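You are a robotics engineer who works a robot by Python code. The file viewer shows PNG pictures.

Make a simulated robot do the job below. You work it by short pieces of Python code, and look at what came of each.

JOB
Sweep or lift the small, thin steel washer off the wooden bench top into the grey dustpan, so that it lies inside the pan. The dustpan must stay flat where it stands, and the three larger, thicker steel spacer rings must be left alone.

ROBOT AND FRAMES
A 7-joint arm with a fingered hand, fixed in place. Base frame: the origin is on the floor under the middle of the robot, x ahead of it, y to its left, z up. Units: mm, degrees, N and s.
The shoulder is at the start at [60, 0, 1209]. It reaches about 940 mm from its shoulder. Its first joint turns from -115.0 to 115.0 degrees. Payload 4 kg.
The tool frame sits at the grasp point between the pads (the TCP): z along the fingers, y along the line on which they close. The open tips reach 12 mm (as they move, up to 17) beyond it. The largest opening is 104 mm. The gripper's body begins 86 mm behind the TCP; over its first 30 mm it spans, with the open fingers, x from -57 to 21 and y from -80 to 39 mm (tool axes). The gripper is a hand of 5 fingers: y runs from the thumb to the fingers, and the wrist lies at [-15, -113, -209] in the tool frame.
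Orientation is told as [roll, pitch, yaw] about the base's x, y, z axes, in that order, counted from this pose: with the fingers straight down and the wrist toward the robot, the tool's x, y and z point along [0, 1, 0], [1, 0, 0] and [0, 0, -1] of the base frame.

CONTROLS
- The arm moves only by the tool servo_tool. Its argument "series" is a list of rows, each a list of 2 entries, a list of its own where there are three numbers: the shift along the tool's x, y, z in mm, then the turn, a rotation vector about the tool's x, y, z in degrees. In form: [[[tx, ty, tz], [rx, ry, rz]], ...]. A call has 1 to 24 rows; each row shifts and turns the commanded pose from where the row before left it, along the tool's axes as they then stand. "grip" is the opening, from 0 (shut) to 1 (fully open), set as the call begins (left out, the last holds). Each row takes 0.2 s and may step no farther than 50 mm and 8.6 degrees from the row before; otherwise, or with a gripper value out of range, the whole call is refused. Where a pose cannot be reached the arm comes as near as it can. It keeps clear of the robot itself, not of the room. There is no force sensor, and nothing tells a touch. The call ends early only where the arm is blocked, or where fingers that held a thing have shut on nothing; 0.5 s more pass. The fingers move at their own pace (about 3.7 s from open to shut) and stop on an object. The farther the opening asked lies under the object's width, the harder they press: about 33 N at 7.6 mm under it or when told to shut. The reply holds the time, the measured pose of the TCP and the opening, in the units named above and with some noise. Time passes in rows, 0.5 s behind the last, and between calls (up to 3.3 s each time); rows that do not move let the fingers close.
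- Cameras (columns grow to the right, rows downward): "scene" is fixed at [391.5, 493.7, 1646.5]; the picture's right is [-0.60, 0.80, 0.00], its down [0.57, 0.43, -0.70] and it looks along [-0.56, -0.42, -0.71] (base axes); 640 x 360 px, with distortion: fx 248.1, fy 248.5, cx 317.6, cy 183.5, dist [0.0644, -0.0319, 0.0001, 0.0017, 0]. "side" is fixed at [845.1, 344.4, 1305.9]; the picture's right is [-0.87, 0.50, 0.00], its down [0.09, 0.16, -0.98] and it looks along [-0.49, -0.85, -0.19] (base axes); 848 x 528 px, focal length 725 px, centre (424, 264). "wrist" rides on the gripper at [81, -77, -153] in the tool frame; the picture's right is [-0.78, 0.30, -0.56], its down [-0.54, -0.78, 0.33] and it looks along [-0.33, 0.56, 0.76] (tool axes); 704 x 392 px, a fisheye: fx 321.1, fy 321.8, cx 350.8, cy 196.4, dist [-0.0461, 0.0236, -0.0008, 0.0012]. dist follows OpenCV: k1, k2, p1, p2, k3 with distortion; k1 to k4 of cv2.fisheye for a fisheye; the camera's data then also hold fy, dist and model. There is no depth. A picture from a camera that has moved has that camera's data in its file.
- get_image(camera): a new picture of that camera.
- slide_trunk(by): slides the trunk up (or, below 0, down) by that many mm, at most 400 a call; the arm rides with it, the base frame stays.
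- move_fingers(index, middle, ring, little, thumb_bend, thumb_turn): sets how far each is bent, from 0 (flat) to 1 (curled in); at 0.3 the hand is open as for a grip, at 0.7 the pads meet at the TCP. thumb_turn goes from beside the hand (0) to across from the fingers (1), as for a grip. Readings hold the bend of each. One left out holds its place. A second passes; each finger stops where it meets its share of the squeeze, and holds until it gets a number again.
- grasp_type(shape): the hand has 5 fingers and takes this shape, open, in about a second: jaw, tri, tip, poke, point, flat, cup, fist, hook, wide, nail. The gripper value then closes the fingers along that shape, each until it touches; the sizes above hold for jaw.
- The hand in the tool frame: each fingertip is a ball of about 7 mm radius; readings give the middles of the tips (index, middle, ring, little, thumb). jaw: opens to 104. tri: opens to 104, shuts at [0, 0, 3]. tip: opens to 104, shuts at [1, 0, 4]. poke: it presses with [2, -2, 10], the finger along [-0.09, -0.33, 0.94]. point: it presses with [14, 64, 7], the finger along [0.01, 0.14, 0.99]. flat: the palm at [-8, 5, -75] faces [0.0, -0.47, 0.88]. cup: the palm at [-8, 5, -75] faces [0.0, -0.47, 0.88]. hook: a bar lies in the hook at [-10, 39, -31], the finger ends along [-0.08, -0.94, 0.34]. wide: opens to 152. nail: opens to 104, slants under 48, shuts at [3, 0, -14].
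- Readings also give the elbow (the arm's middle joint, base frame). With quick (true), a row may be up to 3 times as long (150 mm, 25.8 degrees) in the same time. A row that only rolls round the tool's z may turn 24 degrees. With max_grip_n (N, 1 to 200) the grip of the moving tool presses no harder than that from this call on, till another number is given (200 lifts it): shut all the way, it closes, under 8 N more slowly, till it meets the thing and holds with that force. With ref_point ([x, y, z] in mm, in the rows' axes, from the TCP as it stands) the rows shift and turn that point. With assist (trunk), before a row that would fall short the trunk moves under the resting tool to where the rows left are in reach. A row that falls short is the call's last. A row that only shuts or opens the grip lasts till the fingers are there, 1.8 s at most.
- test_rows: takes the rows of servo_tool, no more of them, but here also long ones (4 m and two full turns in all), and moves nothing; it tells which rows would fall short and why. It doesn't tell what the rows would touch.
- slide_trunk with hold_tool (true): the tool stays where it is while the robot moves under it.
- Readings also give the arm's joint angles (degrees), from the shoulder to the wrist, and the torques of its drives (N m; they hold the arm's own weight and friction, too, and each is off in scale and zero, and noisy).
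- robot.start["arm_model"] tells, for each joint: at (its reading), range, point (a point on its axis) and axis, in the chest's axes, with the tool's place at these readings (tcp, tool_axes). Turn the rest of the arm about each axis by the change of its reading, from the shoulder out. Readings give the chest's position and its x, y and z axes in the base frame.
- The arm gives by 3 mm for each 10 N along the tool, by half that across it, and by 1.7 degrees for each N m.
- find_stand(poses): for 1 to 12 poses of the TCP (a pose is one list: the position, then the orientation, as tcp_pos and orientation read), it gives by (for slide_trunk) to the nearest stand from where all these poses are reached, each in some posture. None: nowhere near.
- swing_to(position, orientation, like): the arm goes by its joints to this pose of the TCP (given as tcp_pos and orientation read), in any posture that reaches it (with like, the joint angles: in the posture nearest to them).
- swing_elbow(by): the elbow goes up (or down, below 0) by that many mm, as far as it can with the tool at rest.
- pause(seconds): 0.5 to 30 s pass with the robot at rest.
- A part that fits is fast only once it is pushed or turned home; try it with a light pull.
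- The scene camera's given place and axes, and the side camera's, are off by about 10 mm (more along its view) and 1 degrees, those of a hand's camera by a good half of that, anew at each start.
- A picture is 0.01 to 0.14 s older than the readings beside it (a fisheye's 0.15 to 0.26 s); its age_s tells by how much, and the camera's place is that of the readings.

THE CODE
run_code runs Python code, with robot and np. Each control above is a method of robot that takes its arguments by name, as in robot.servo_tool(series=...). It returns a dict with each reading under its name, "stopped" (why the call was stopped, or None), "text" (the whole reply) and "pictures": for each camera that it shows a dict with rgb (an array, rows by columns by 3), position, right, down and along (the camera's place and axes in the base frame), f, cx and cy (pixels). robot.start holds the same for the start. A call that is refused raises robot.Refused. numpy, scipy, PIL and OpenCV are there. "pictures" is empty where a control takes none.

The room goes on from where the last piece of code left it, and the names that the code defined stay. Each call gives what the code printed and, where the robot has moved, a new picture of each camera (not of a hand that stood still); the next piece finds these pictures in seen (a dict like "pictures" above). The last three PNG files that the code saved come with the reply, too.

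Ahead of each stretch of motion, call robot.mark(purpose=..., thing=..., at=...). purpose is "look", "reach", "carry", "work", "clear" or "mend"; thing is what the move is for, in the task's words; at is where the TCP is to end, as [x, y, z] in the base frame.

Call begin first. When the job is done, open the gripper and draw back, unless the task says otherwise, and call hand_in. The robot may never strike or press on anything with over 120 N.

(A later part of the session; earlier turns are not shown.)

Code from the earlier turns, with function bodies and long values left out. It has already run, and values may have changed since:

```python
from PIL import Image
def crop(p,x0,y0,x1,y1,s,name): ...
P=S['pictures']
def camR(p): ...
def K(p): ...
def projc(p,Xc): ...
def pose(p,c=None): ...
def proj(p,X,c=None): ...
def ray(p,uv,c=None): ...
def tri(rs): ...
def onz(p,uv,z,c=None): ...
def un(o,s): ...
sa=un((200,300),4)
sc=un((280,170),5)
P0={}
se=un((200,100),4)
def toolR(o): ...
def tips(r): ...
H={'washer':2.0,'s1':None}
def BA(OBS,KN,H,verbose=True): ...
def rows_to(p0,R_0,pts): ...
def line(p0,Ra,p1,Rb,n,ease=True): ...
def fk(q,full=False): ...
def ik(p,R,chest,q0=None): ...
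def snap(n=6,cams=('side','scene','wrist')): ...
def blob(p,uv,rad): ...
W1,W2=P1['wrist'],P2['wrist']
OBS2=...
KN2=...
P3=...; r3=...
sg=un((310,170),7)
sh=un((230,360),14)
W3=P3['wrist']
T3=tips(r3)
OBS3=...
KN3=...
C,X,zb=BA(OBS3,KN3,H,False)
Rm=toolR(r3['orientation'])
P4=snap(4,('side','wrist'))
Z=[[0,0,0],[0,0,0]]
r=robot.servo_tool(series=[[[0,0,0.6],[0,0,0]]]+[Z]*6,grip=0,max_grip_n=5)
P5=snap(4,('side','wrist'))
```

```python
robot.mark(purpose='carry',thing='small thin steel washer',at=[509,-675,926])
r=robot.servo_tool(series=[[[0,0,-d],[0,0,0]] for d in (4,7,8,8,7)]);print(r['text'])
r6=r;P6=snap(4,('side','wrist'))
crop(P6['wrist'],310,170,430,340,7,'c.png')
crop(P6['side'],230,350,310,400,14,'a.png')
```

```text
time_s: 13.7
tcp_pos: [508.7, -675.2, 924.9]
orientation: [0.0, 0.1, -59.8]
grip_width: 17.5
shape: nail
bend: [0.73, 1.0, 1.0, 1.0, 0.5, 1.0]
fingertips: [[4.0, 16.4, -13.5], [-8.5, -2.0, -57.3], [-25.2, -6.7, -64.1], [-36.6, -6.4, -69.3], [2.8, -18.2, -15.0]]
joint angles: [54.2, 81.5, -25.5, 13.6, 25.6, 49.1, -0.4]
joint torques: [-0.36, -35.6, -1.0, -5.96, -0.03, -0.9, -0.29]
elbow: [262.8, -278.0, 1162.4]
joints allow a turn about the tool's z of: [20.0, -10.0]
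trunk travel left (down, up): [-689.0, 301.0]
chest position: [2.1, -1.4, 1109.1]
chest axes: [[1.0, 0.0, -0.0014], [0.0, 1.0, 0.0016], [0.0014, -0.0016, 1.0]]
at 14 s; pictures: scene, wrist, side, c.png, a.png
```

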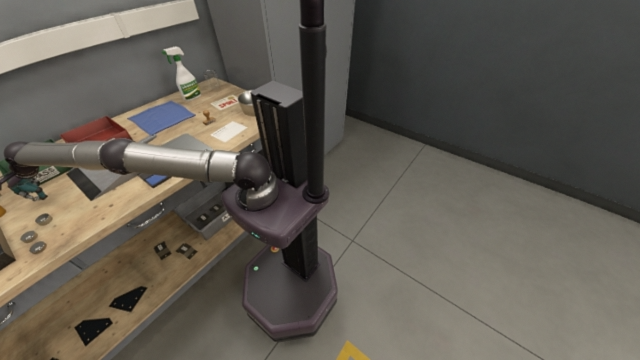

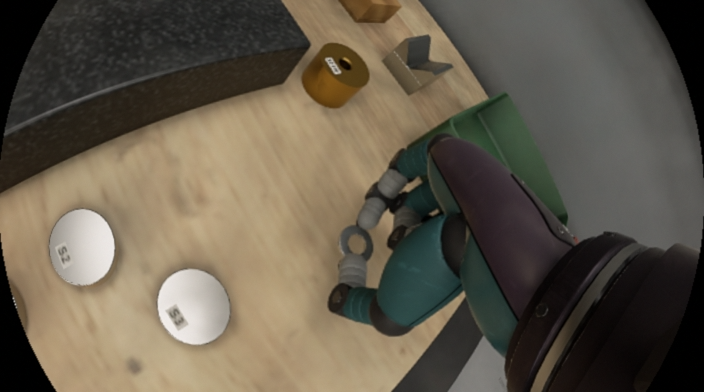

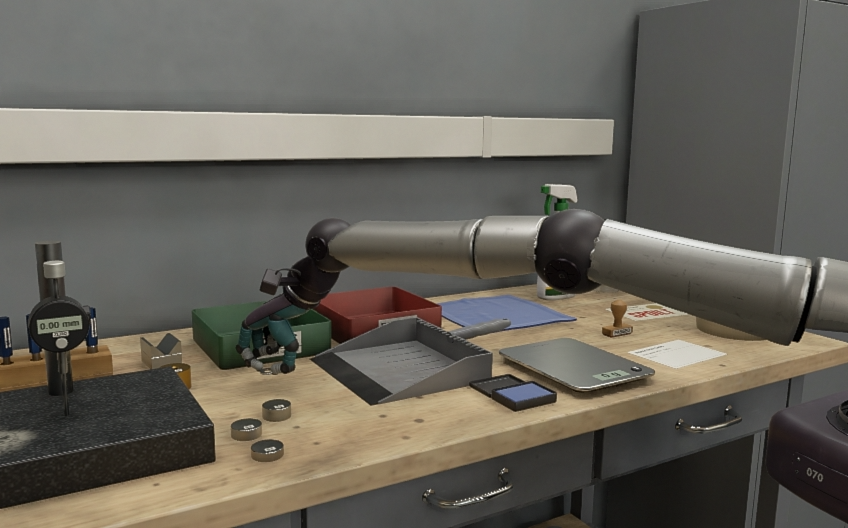

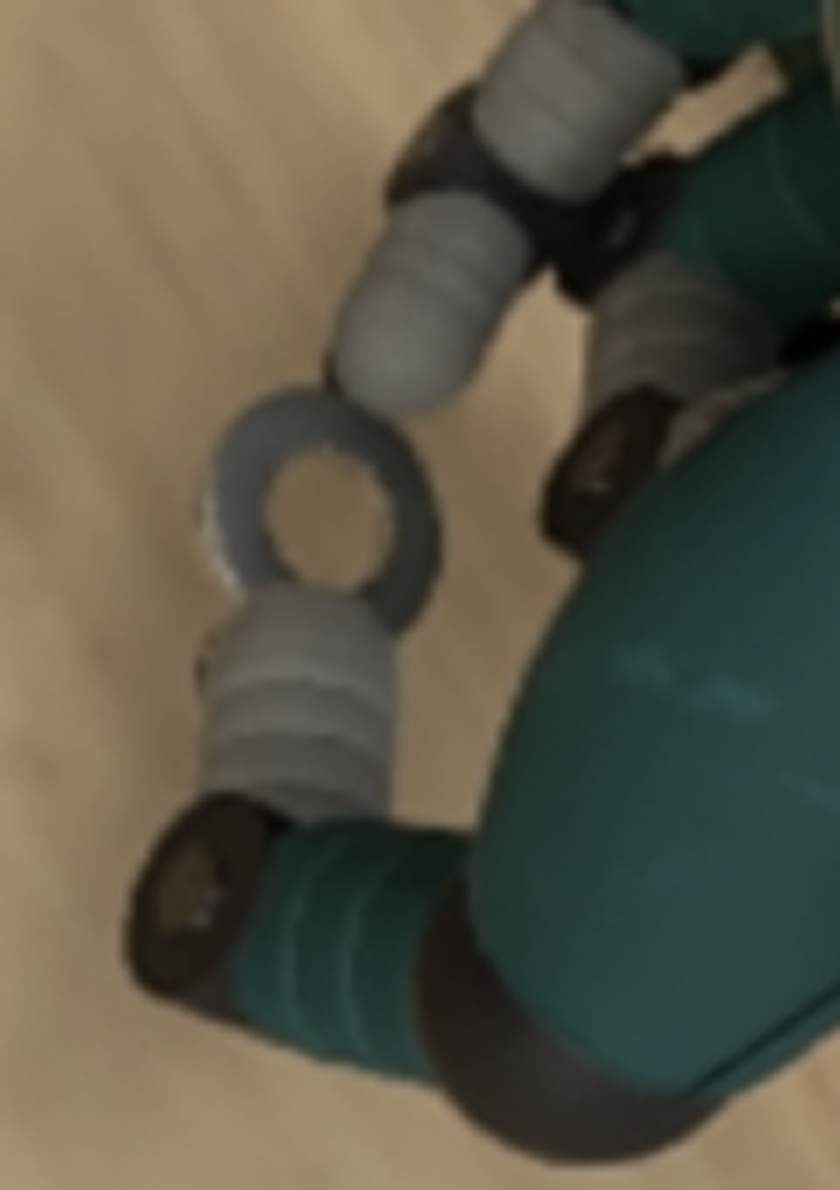

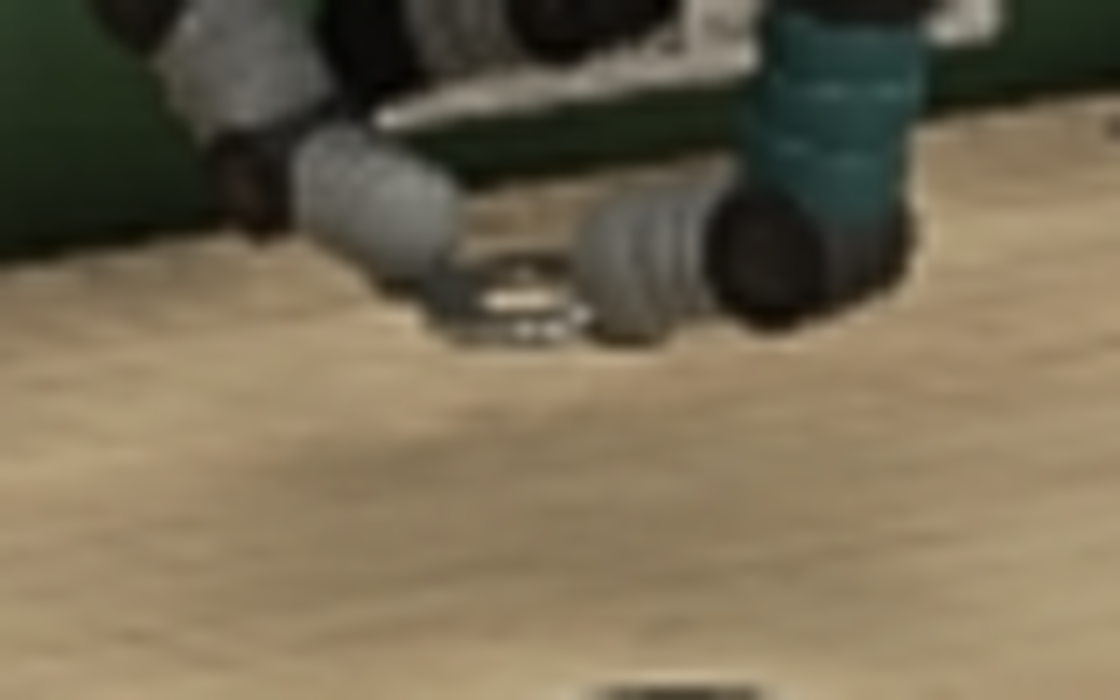

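```python
print(tri([ray(P['side'],sa(535,209),C['side']),ray(W1,se(1027,1116),C['wrist']),ray(P['wrist'],sc(690,1030),C['wrist'])]))
print(tri([ray(P['side'],sa(772,374),C['side']),ray(W1,se(638,978),C['wrist'])]))
for z in (900,902,904,906): print(z,onz(P['side'],sa(864,163),z,C['side']))
pm=np.array(r6['tcp_pos']);Rm=toolR([0,0.05,-59.8])
pt=np.array([272,-668,914.])
pts=line(pm,Rm,pt,Rm,11)
pts=[(p+np.array([0,0,12*np.sin(np.pi*(i+1)/11)]),R) for i,(p,R) in enumerate(pts)]
rows=rows_to(pm,Rm,pts)
t=robot.test_rows(series=rows+[[[0,0,18],[0,0,0]]])['text'];print(t)
if t.startswith('every'):
    robot.mark(purpose='carry',thing='small thin steel washer',at=pt.tolist())
    r=robot.servo_tool(series=rows);print(r['text'])
    r7=r;P7=snap()
    crop(P7['wrist'],100,50,500,392,3,'c.png')
    crop(P7['side'],300,290,510,420,6,'a.png')
```

```text
(array([ 351.13, -787.35,  905.61]), [0.3, 1.1, 0.9])
(array([ 354.85, -557.93,  906.63]), [1.0, 1.0])
900 [ 179.8  -792.47  900.  ]
902 [ 183.07 -786.88  902.  ]
904 [ 186.33 -781.3   904.  ]
906 [ 189.6  -775.72  906.  ]
every row is in reach
fingertips at the last pose, as now bent (base frame): [[283.0, -679.0, 910.0], [263.0, -669.0, 954.0], [248.0, -674.0, 961.0], [237.0, -680.0, 966.0], [266.0, -649.0, 912.0]]
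time_s: 16.4
tcp_pos: [272.3, -666.6, 914.8]
orientation: [0.0, 0.0, -59.8]
grip_width: 18.1
shape: nail
bend: [0.73, 1.0, 1.0, 1.0, 0.5, 1.0]
fingertips: [[2.7, 15.0, -14.0], [-8.5, -2.0, -57.3], [-25.5, -5.8, -64.1], [-36.6, -6.4, -69.3], [3.4, -19.4, -14.3]]
joint angles: [71.4, 56.6, -8.9, 64.4, 36.8, 27.3, -42.4]
joint torques: [-0.44, -30.33, -0.6, -5.22, 0.11, -0.77, -0.35]
elbow: [154.3, -277.5, 1302.4]
joints allow a turn about the tool's z of: [100.0, -60.0]
trunk travel left (down, up): [-689.0, 301.0]
chest position: [1.1, -1.9, 1109.2]
chest axes: [[1.0, 0.0, -0.0006], [0.0, 1.0, 0.0016], [0.0006, -0.0016, 1.0]]
at 16 s; pictures: scene, wrist, side, c.png, a.png
```

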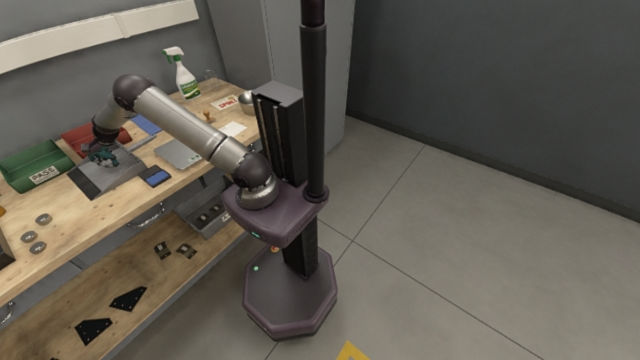

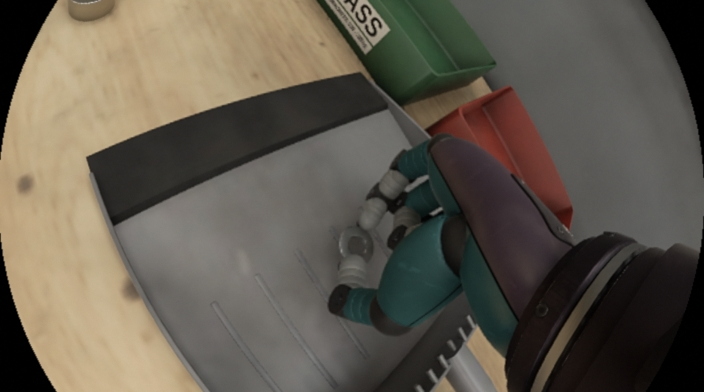

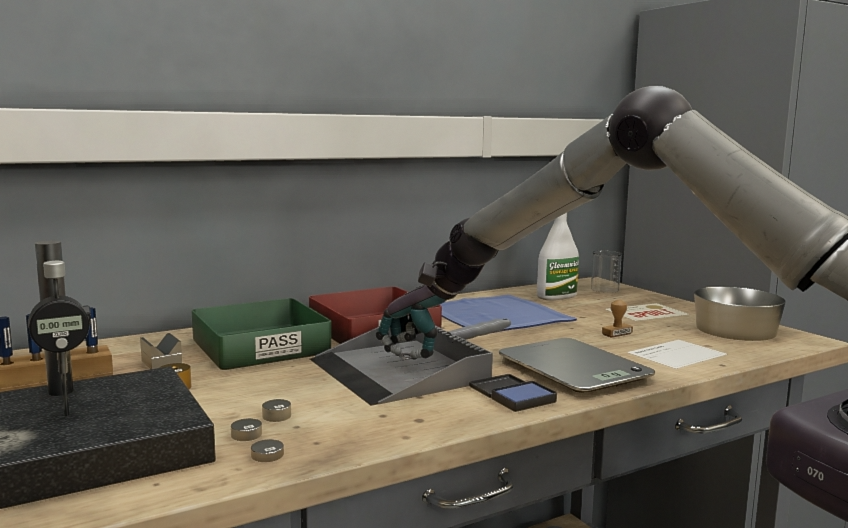

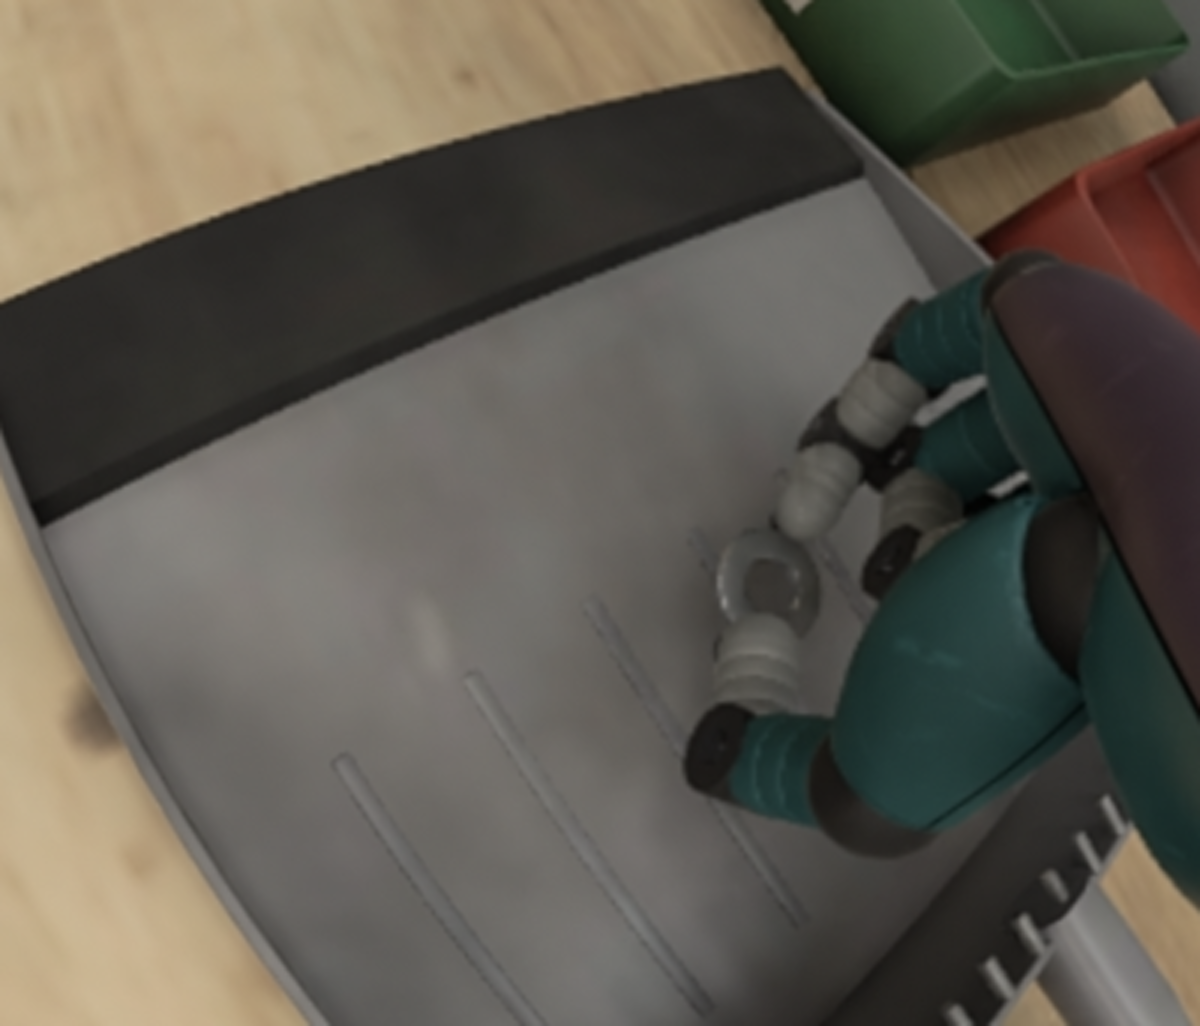

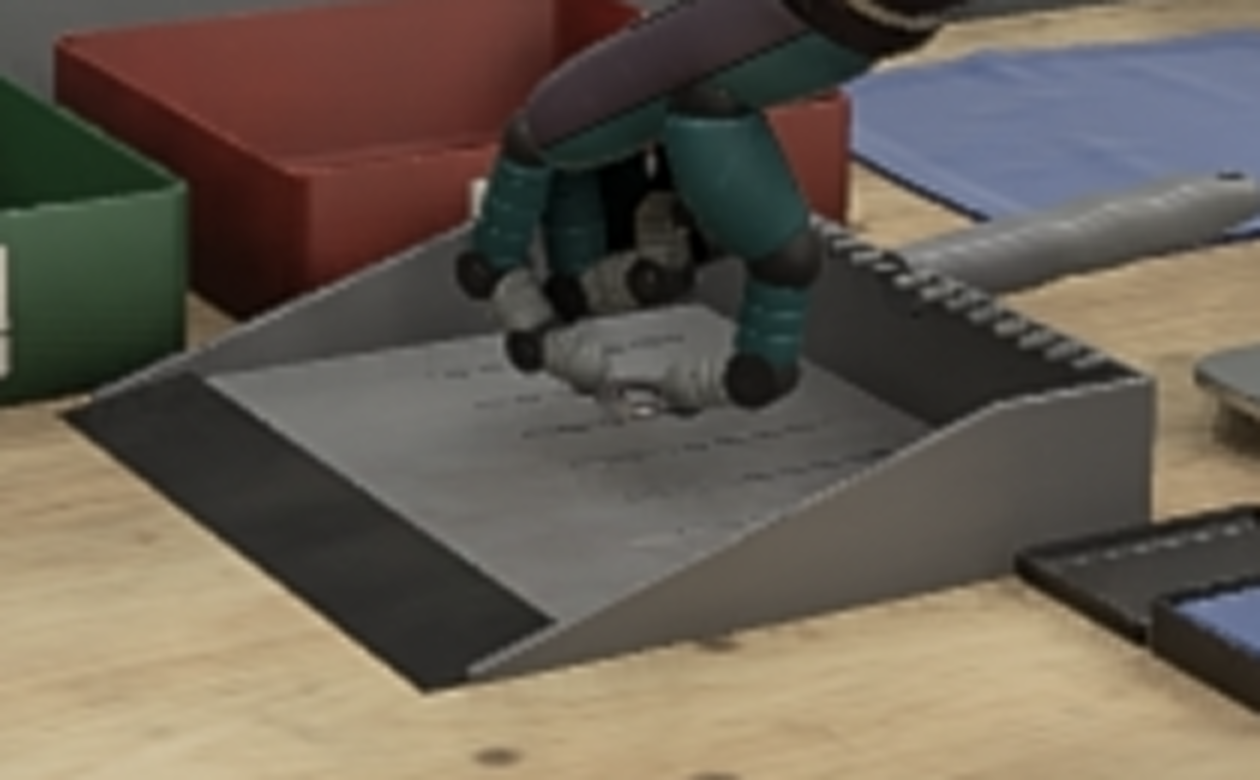

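```python
robot.mark(purpose='carry',thing='small thin steel washer',at=[272,-667,897])
r=robot.servo_tool(series=[[[0,0,d],[0,0,0]] for d in (7,6,3.3,1.3)]);print(r['text'])
robot.mark(purpose='clear',thing='small thin steel washer',at=[272,-667,897])
r=robot.servo_tool(series=[Z],grip=38/104);print(r['text'])
r8=r;P8=snap(4,('side','wrist'))
crop(P8['wrist'],310,170,430,340,7,'c.png')
crop(P8['side'],300,290,510,420,6,'a.png')
```

```text
time_s: 18.5
tcp_pos: [273.9, -666.6, 897.0]
orientation: [0.0, 0.1, -59.8]
grip_width: 18.3
shape: nail
bend: [0.73, 1.0, 1.0, 1.0, 0.5, 1.0]
fingertips: [[2.7, 15.0, -14.0], [-8.5, -2.0, -57.3], [-25.5, -5.8, -64.1], [-36.6, -6.4, -69.3], [1.6, -18.1, -13.9]]
joint angles: [72.0, 58.1, -7.8, 64.4, 37.1, 25.7, -43.4]
joint torques: [-0.82, -28.2, -0.21, -5.04, 0.16, -0.61, -0.36]
elbow: [151.3, -281.9, 1294.1]
joints allow a turn about the tool's z of: [100.0, -60.0]
trunk travel left (down, up): [-689.0, 301.0]
chest position: [1.0, -1.7, 1109.2]
chest axes: [[1.0, -0.0001, -0.0005], [0.0001, 1.0, 0.0014], [0.0005, -0.0014, 1.0]]
time_s: 20.2
tcp_pos: [272.4, -665.8, 896.7]
orientation: [0.0, 0.1, -59.8]
grip_width: 37.0
shape: nail
bend: [0.69, 0.94, 0.96, 0.97, 0.45, 1.0]
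fingertips: [[1.9, 23.9, -14.8], [-8.3, -4.3, -48.5], [-24.7, -7.4, -57.1], [-36.8, -7.8, -62.9], [1.7, -25.8, -16.2]]
joint angles: [72.1, 58.2, -7.7, 64.5, 37.2, 25.5, -43.6]
joint torques: [-0.83, -30.14, -0.72, -4.95, 0.14, -0.74, -0.33]
elbow: [151.3, -281.9, 1294.1]
joints allow a turn about the tool's z of: [100.0, -60.0]
trunk travel left (down, up): [-689.0, 301.0]
chest position: [1.1, -1.9, 1109.1]
chest axes: [[1.0, 0.0, -0.0006], [0.0, 1.0, 0.0015], [0.0006, -0.0015, 1.0]]
at 20 s; pictures: scene, wrist, side, c.png, a.png
```

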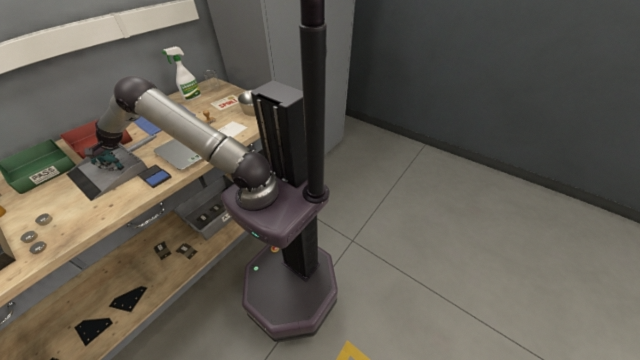

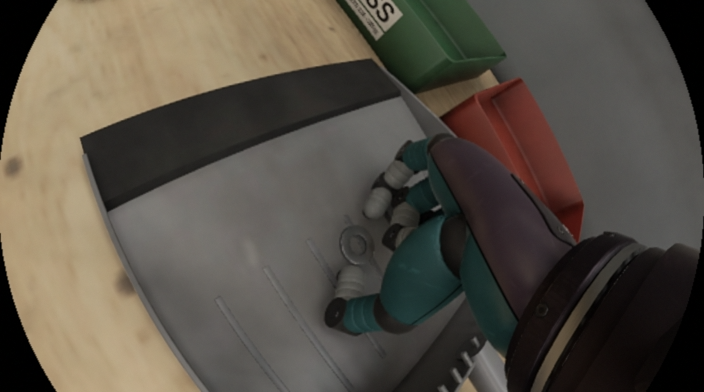

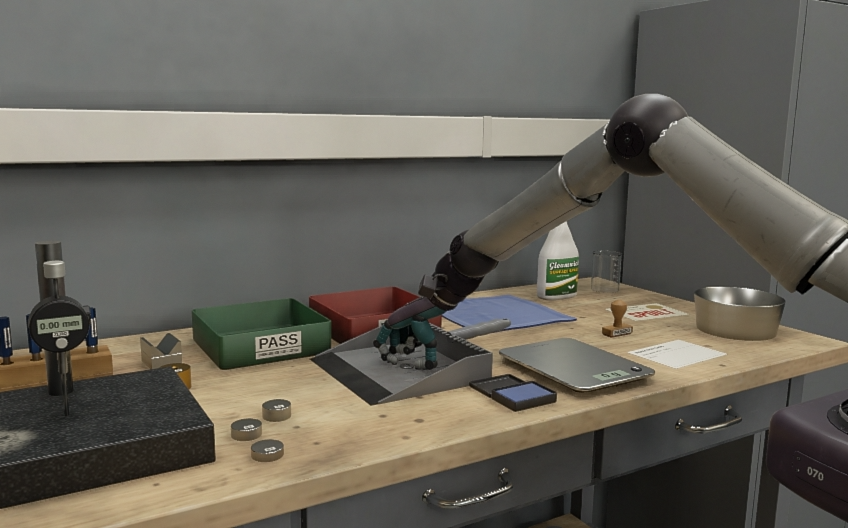

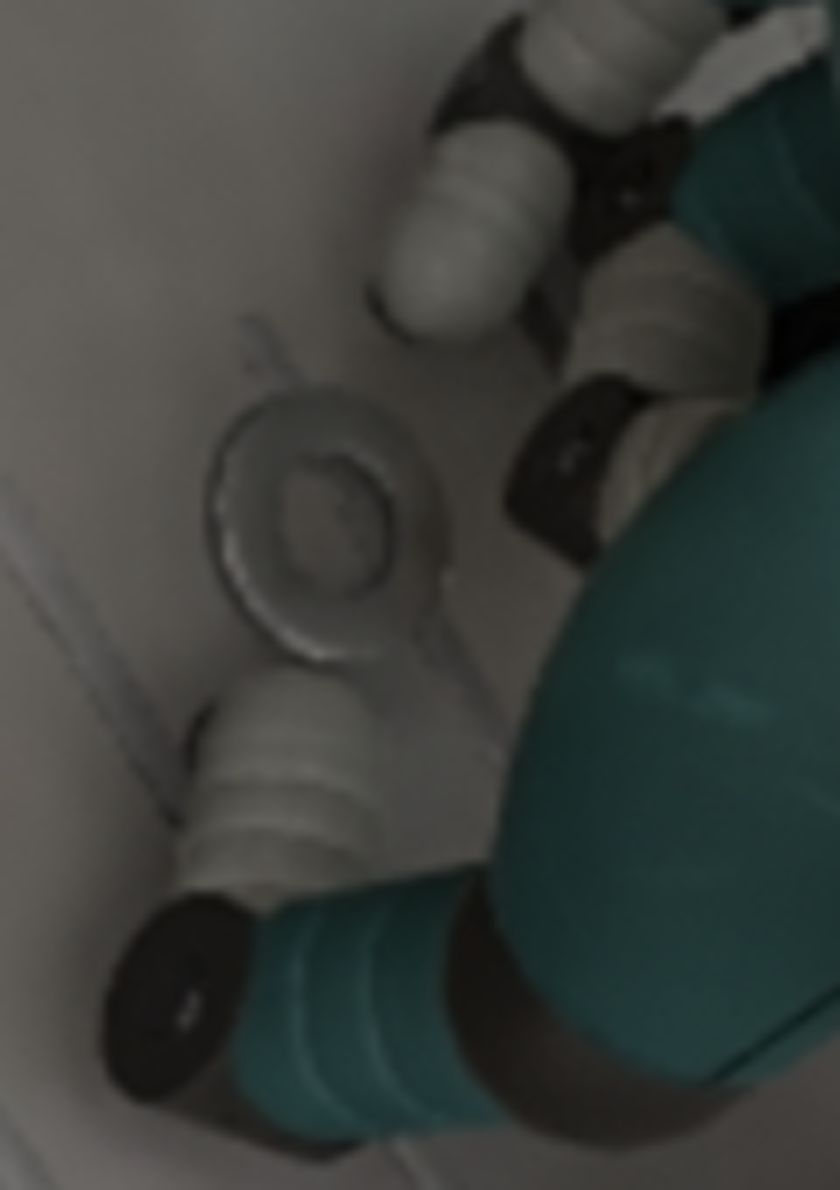

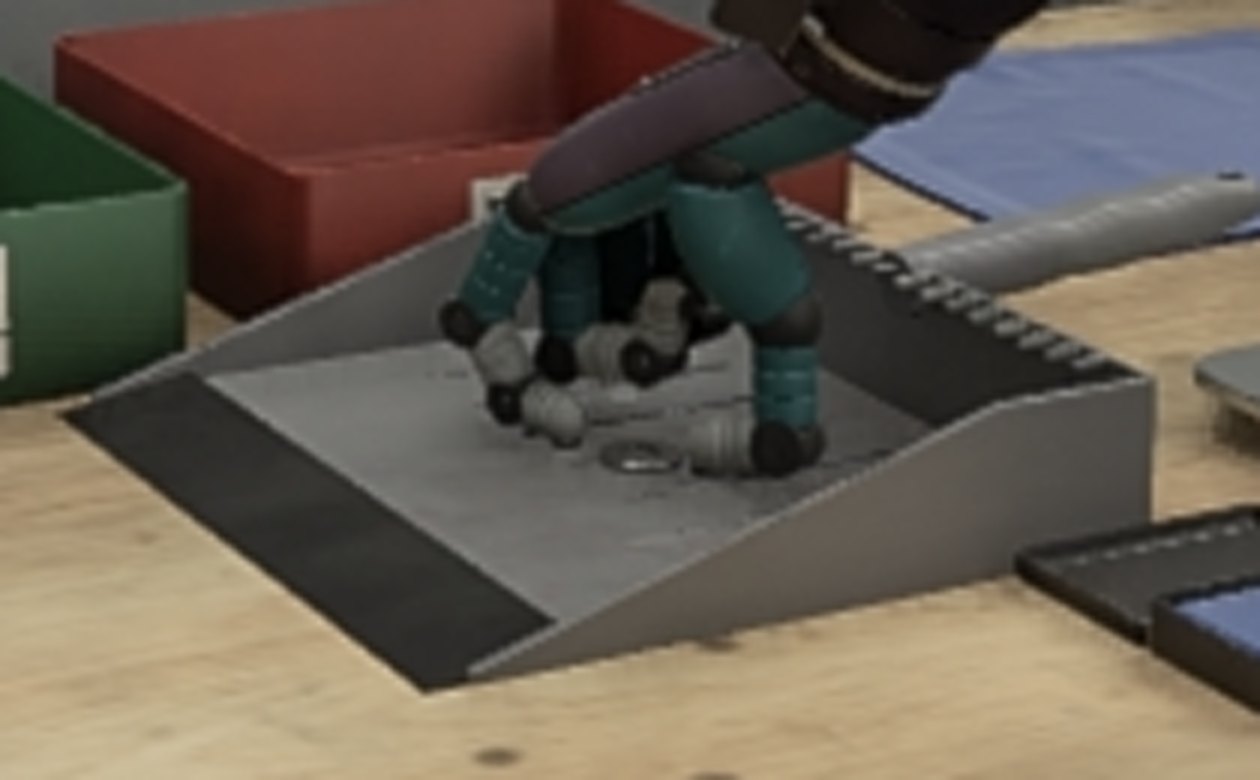

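```python
pm=np.array(r8['tcp_pos']);Rm=toolR([0,0.05,-59.8])
dz=[15,38,63,88,111,131,147,159,167,172,174];dy=[0,0,2,7,16,28,42,55,64,69,70]
pts=[(pm+[0,y,z],Rm) for y,z in zip(dy,dz)]
rows=rows_to(pm,Rm,pts)
t=robot.test_rows(series=rows)['text'];print(t)
if t.startswith('every'):
    robot.mark(purpose='clear',thing='small thin steel washer',at=pts[-1][0].tolist())
    r=robot.servo_tool(series=rows,grip=1);print(r['text'])
    P9=snap()
    crop(P9['side'],200,300,520,480,4,'a.png')
    a=P9['side']['rgb'].astype(float);b=P0['side']['rgb'].astype(float)
    Image.fromarray(np.clip(np.abs(a*np.median(b/(a+1e-3))-b)*4,0,255).astype(np.uint8)).save('b.png')
```

```text
every row is in reach
fingertips at the last pose, as now bent (base frame): [[286.0, -616.0, 1086.0], [263.0, -597.0, 1119.0], [247.0, -603.0, 1128.0], [237.0, -607.0, 1134.0], [261.0, -573.0, 1087.0]]
time_s: 22.8
tcp_pos: [273.5, -596.2, 1071.5]
orientation: [0.0, 0.0, -59.8]
grip_width: 96.0
shape: nail
bend: [0.31, 0.93, 0.95, 0.96, 0.31, 0.97]
fingertips: [[-0.2, 58.4, 2.1], [-8.5, -4.4, -47.3], [-25.2, -7.4, -55.4], [-37.5, -7.9, -61.7], [0.3, -60.3, 2.9]]
joint angles: [64.4, 34.7, -15.5, 75.9, 29.9, 37.2, -33.3]
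joint torques: [-1.22, -25.13, -1.44, -5.85, 0.13, -0.77, -0.28]
elbow: [146.8, -179.8, 1397.6]
joints allow a turn about the tool's z of: [120.0, -90.0]
trunk travel left (down, up): [-689.0, 301.0]
chest position: [1.1, -1.4, 1109.1]
chest axes: [[1.0, 0.0, -0.0006], [0.0, 1.0, 0.0011], [0.0006, -0.0011, 1.0]]
at 31 s; pictures: scene, wrist, side, a.png, b.png
```

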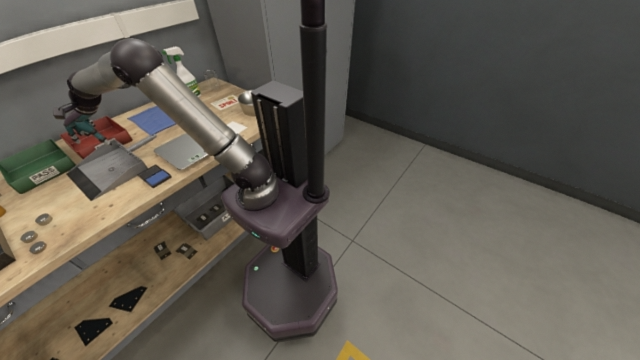

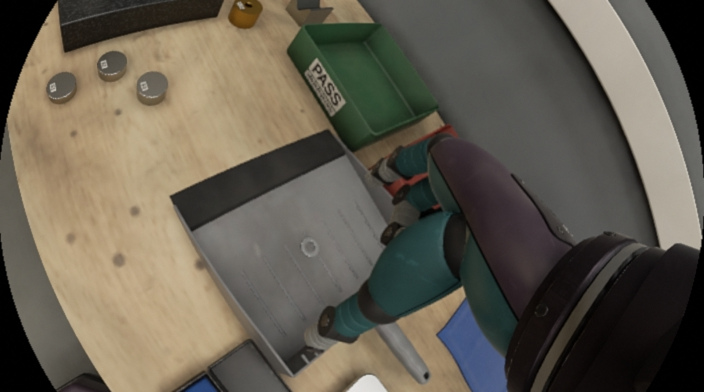

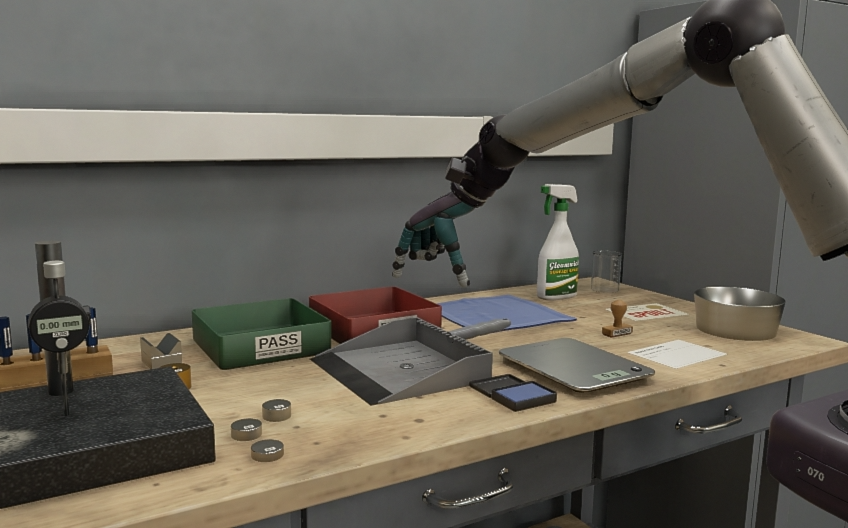

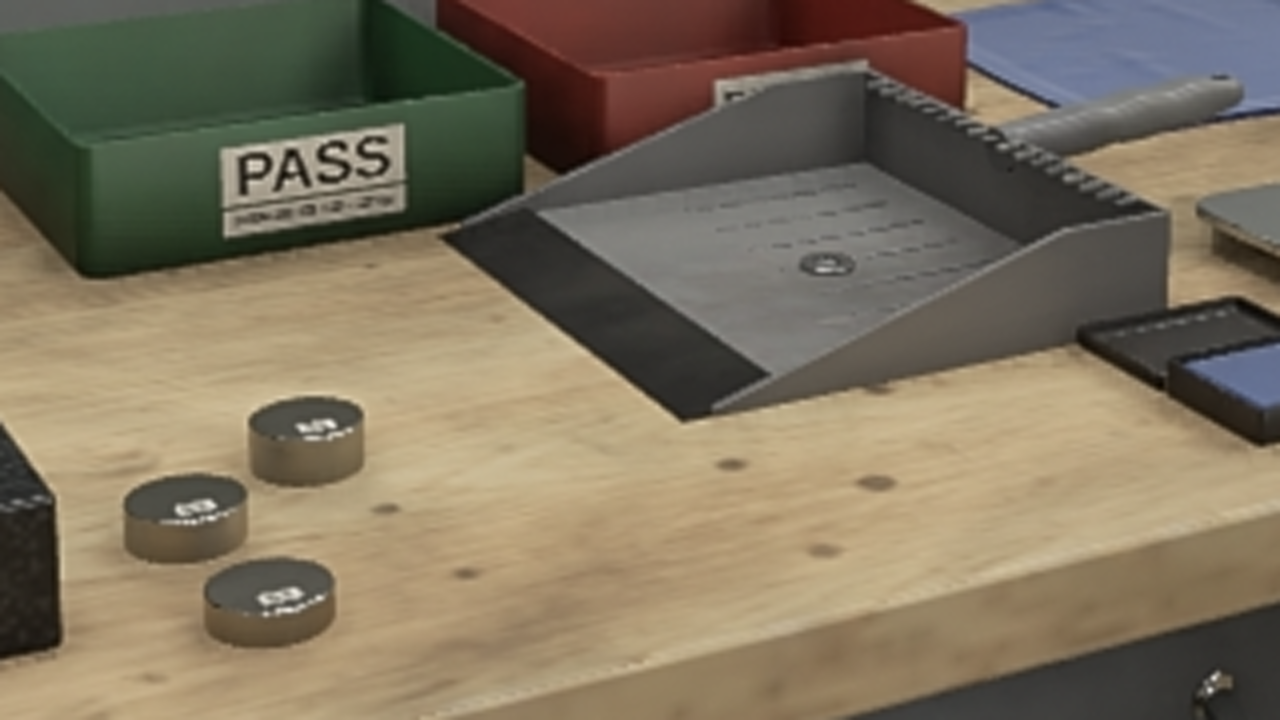

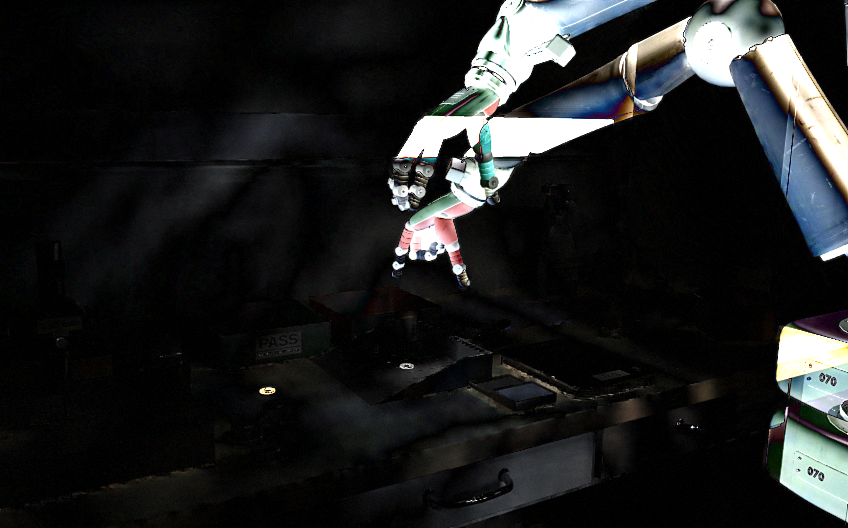

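Request:
hand_in()

```text
Handed in.
```

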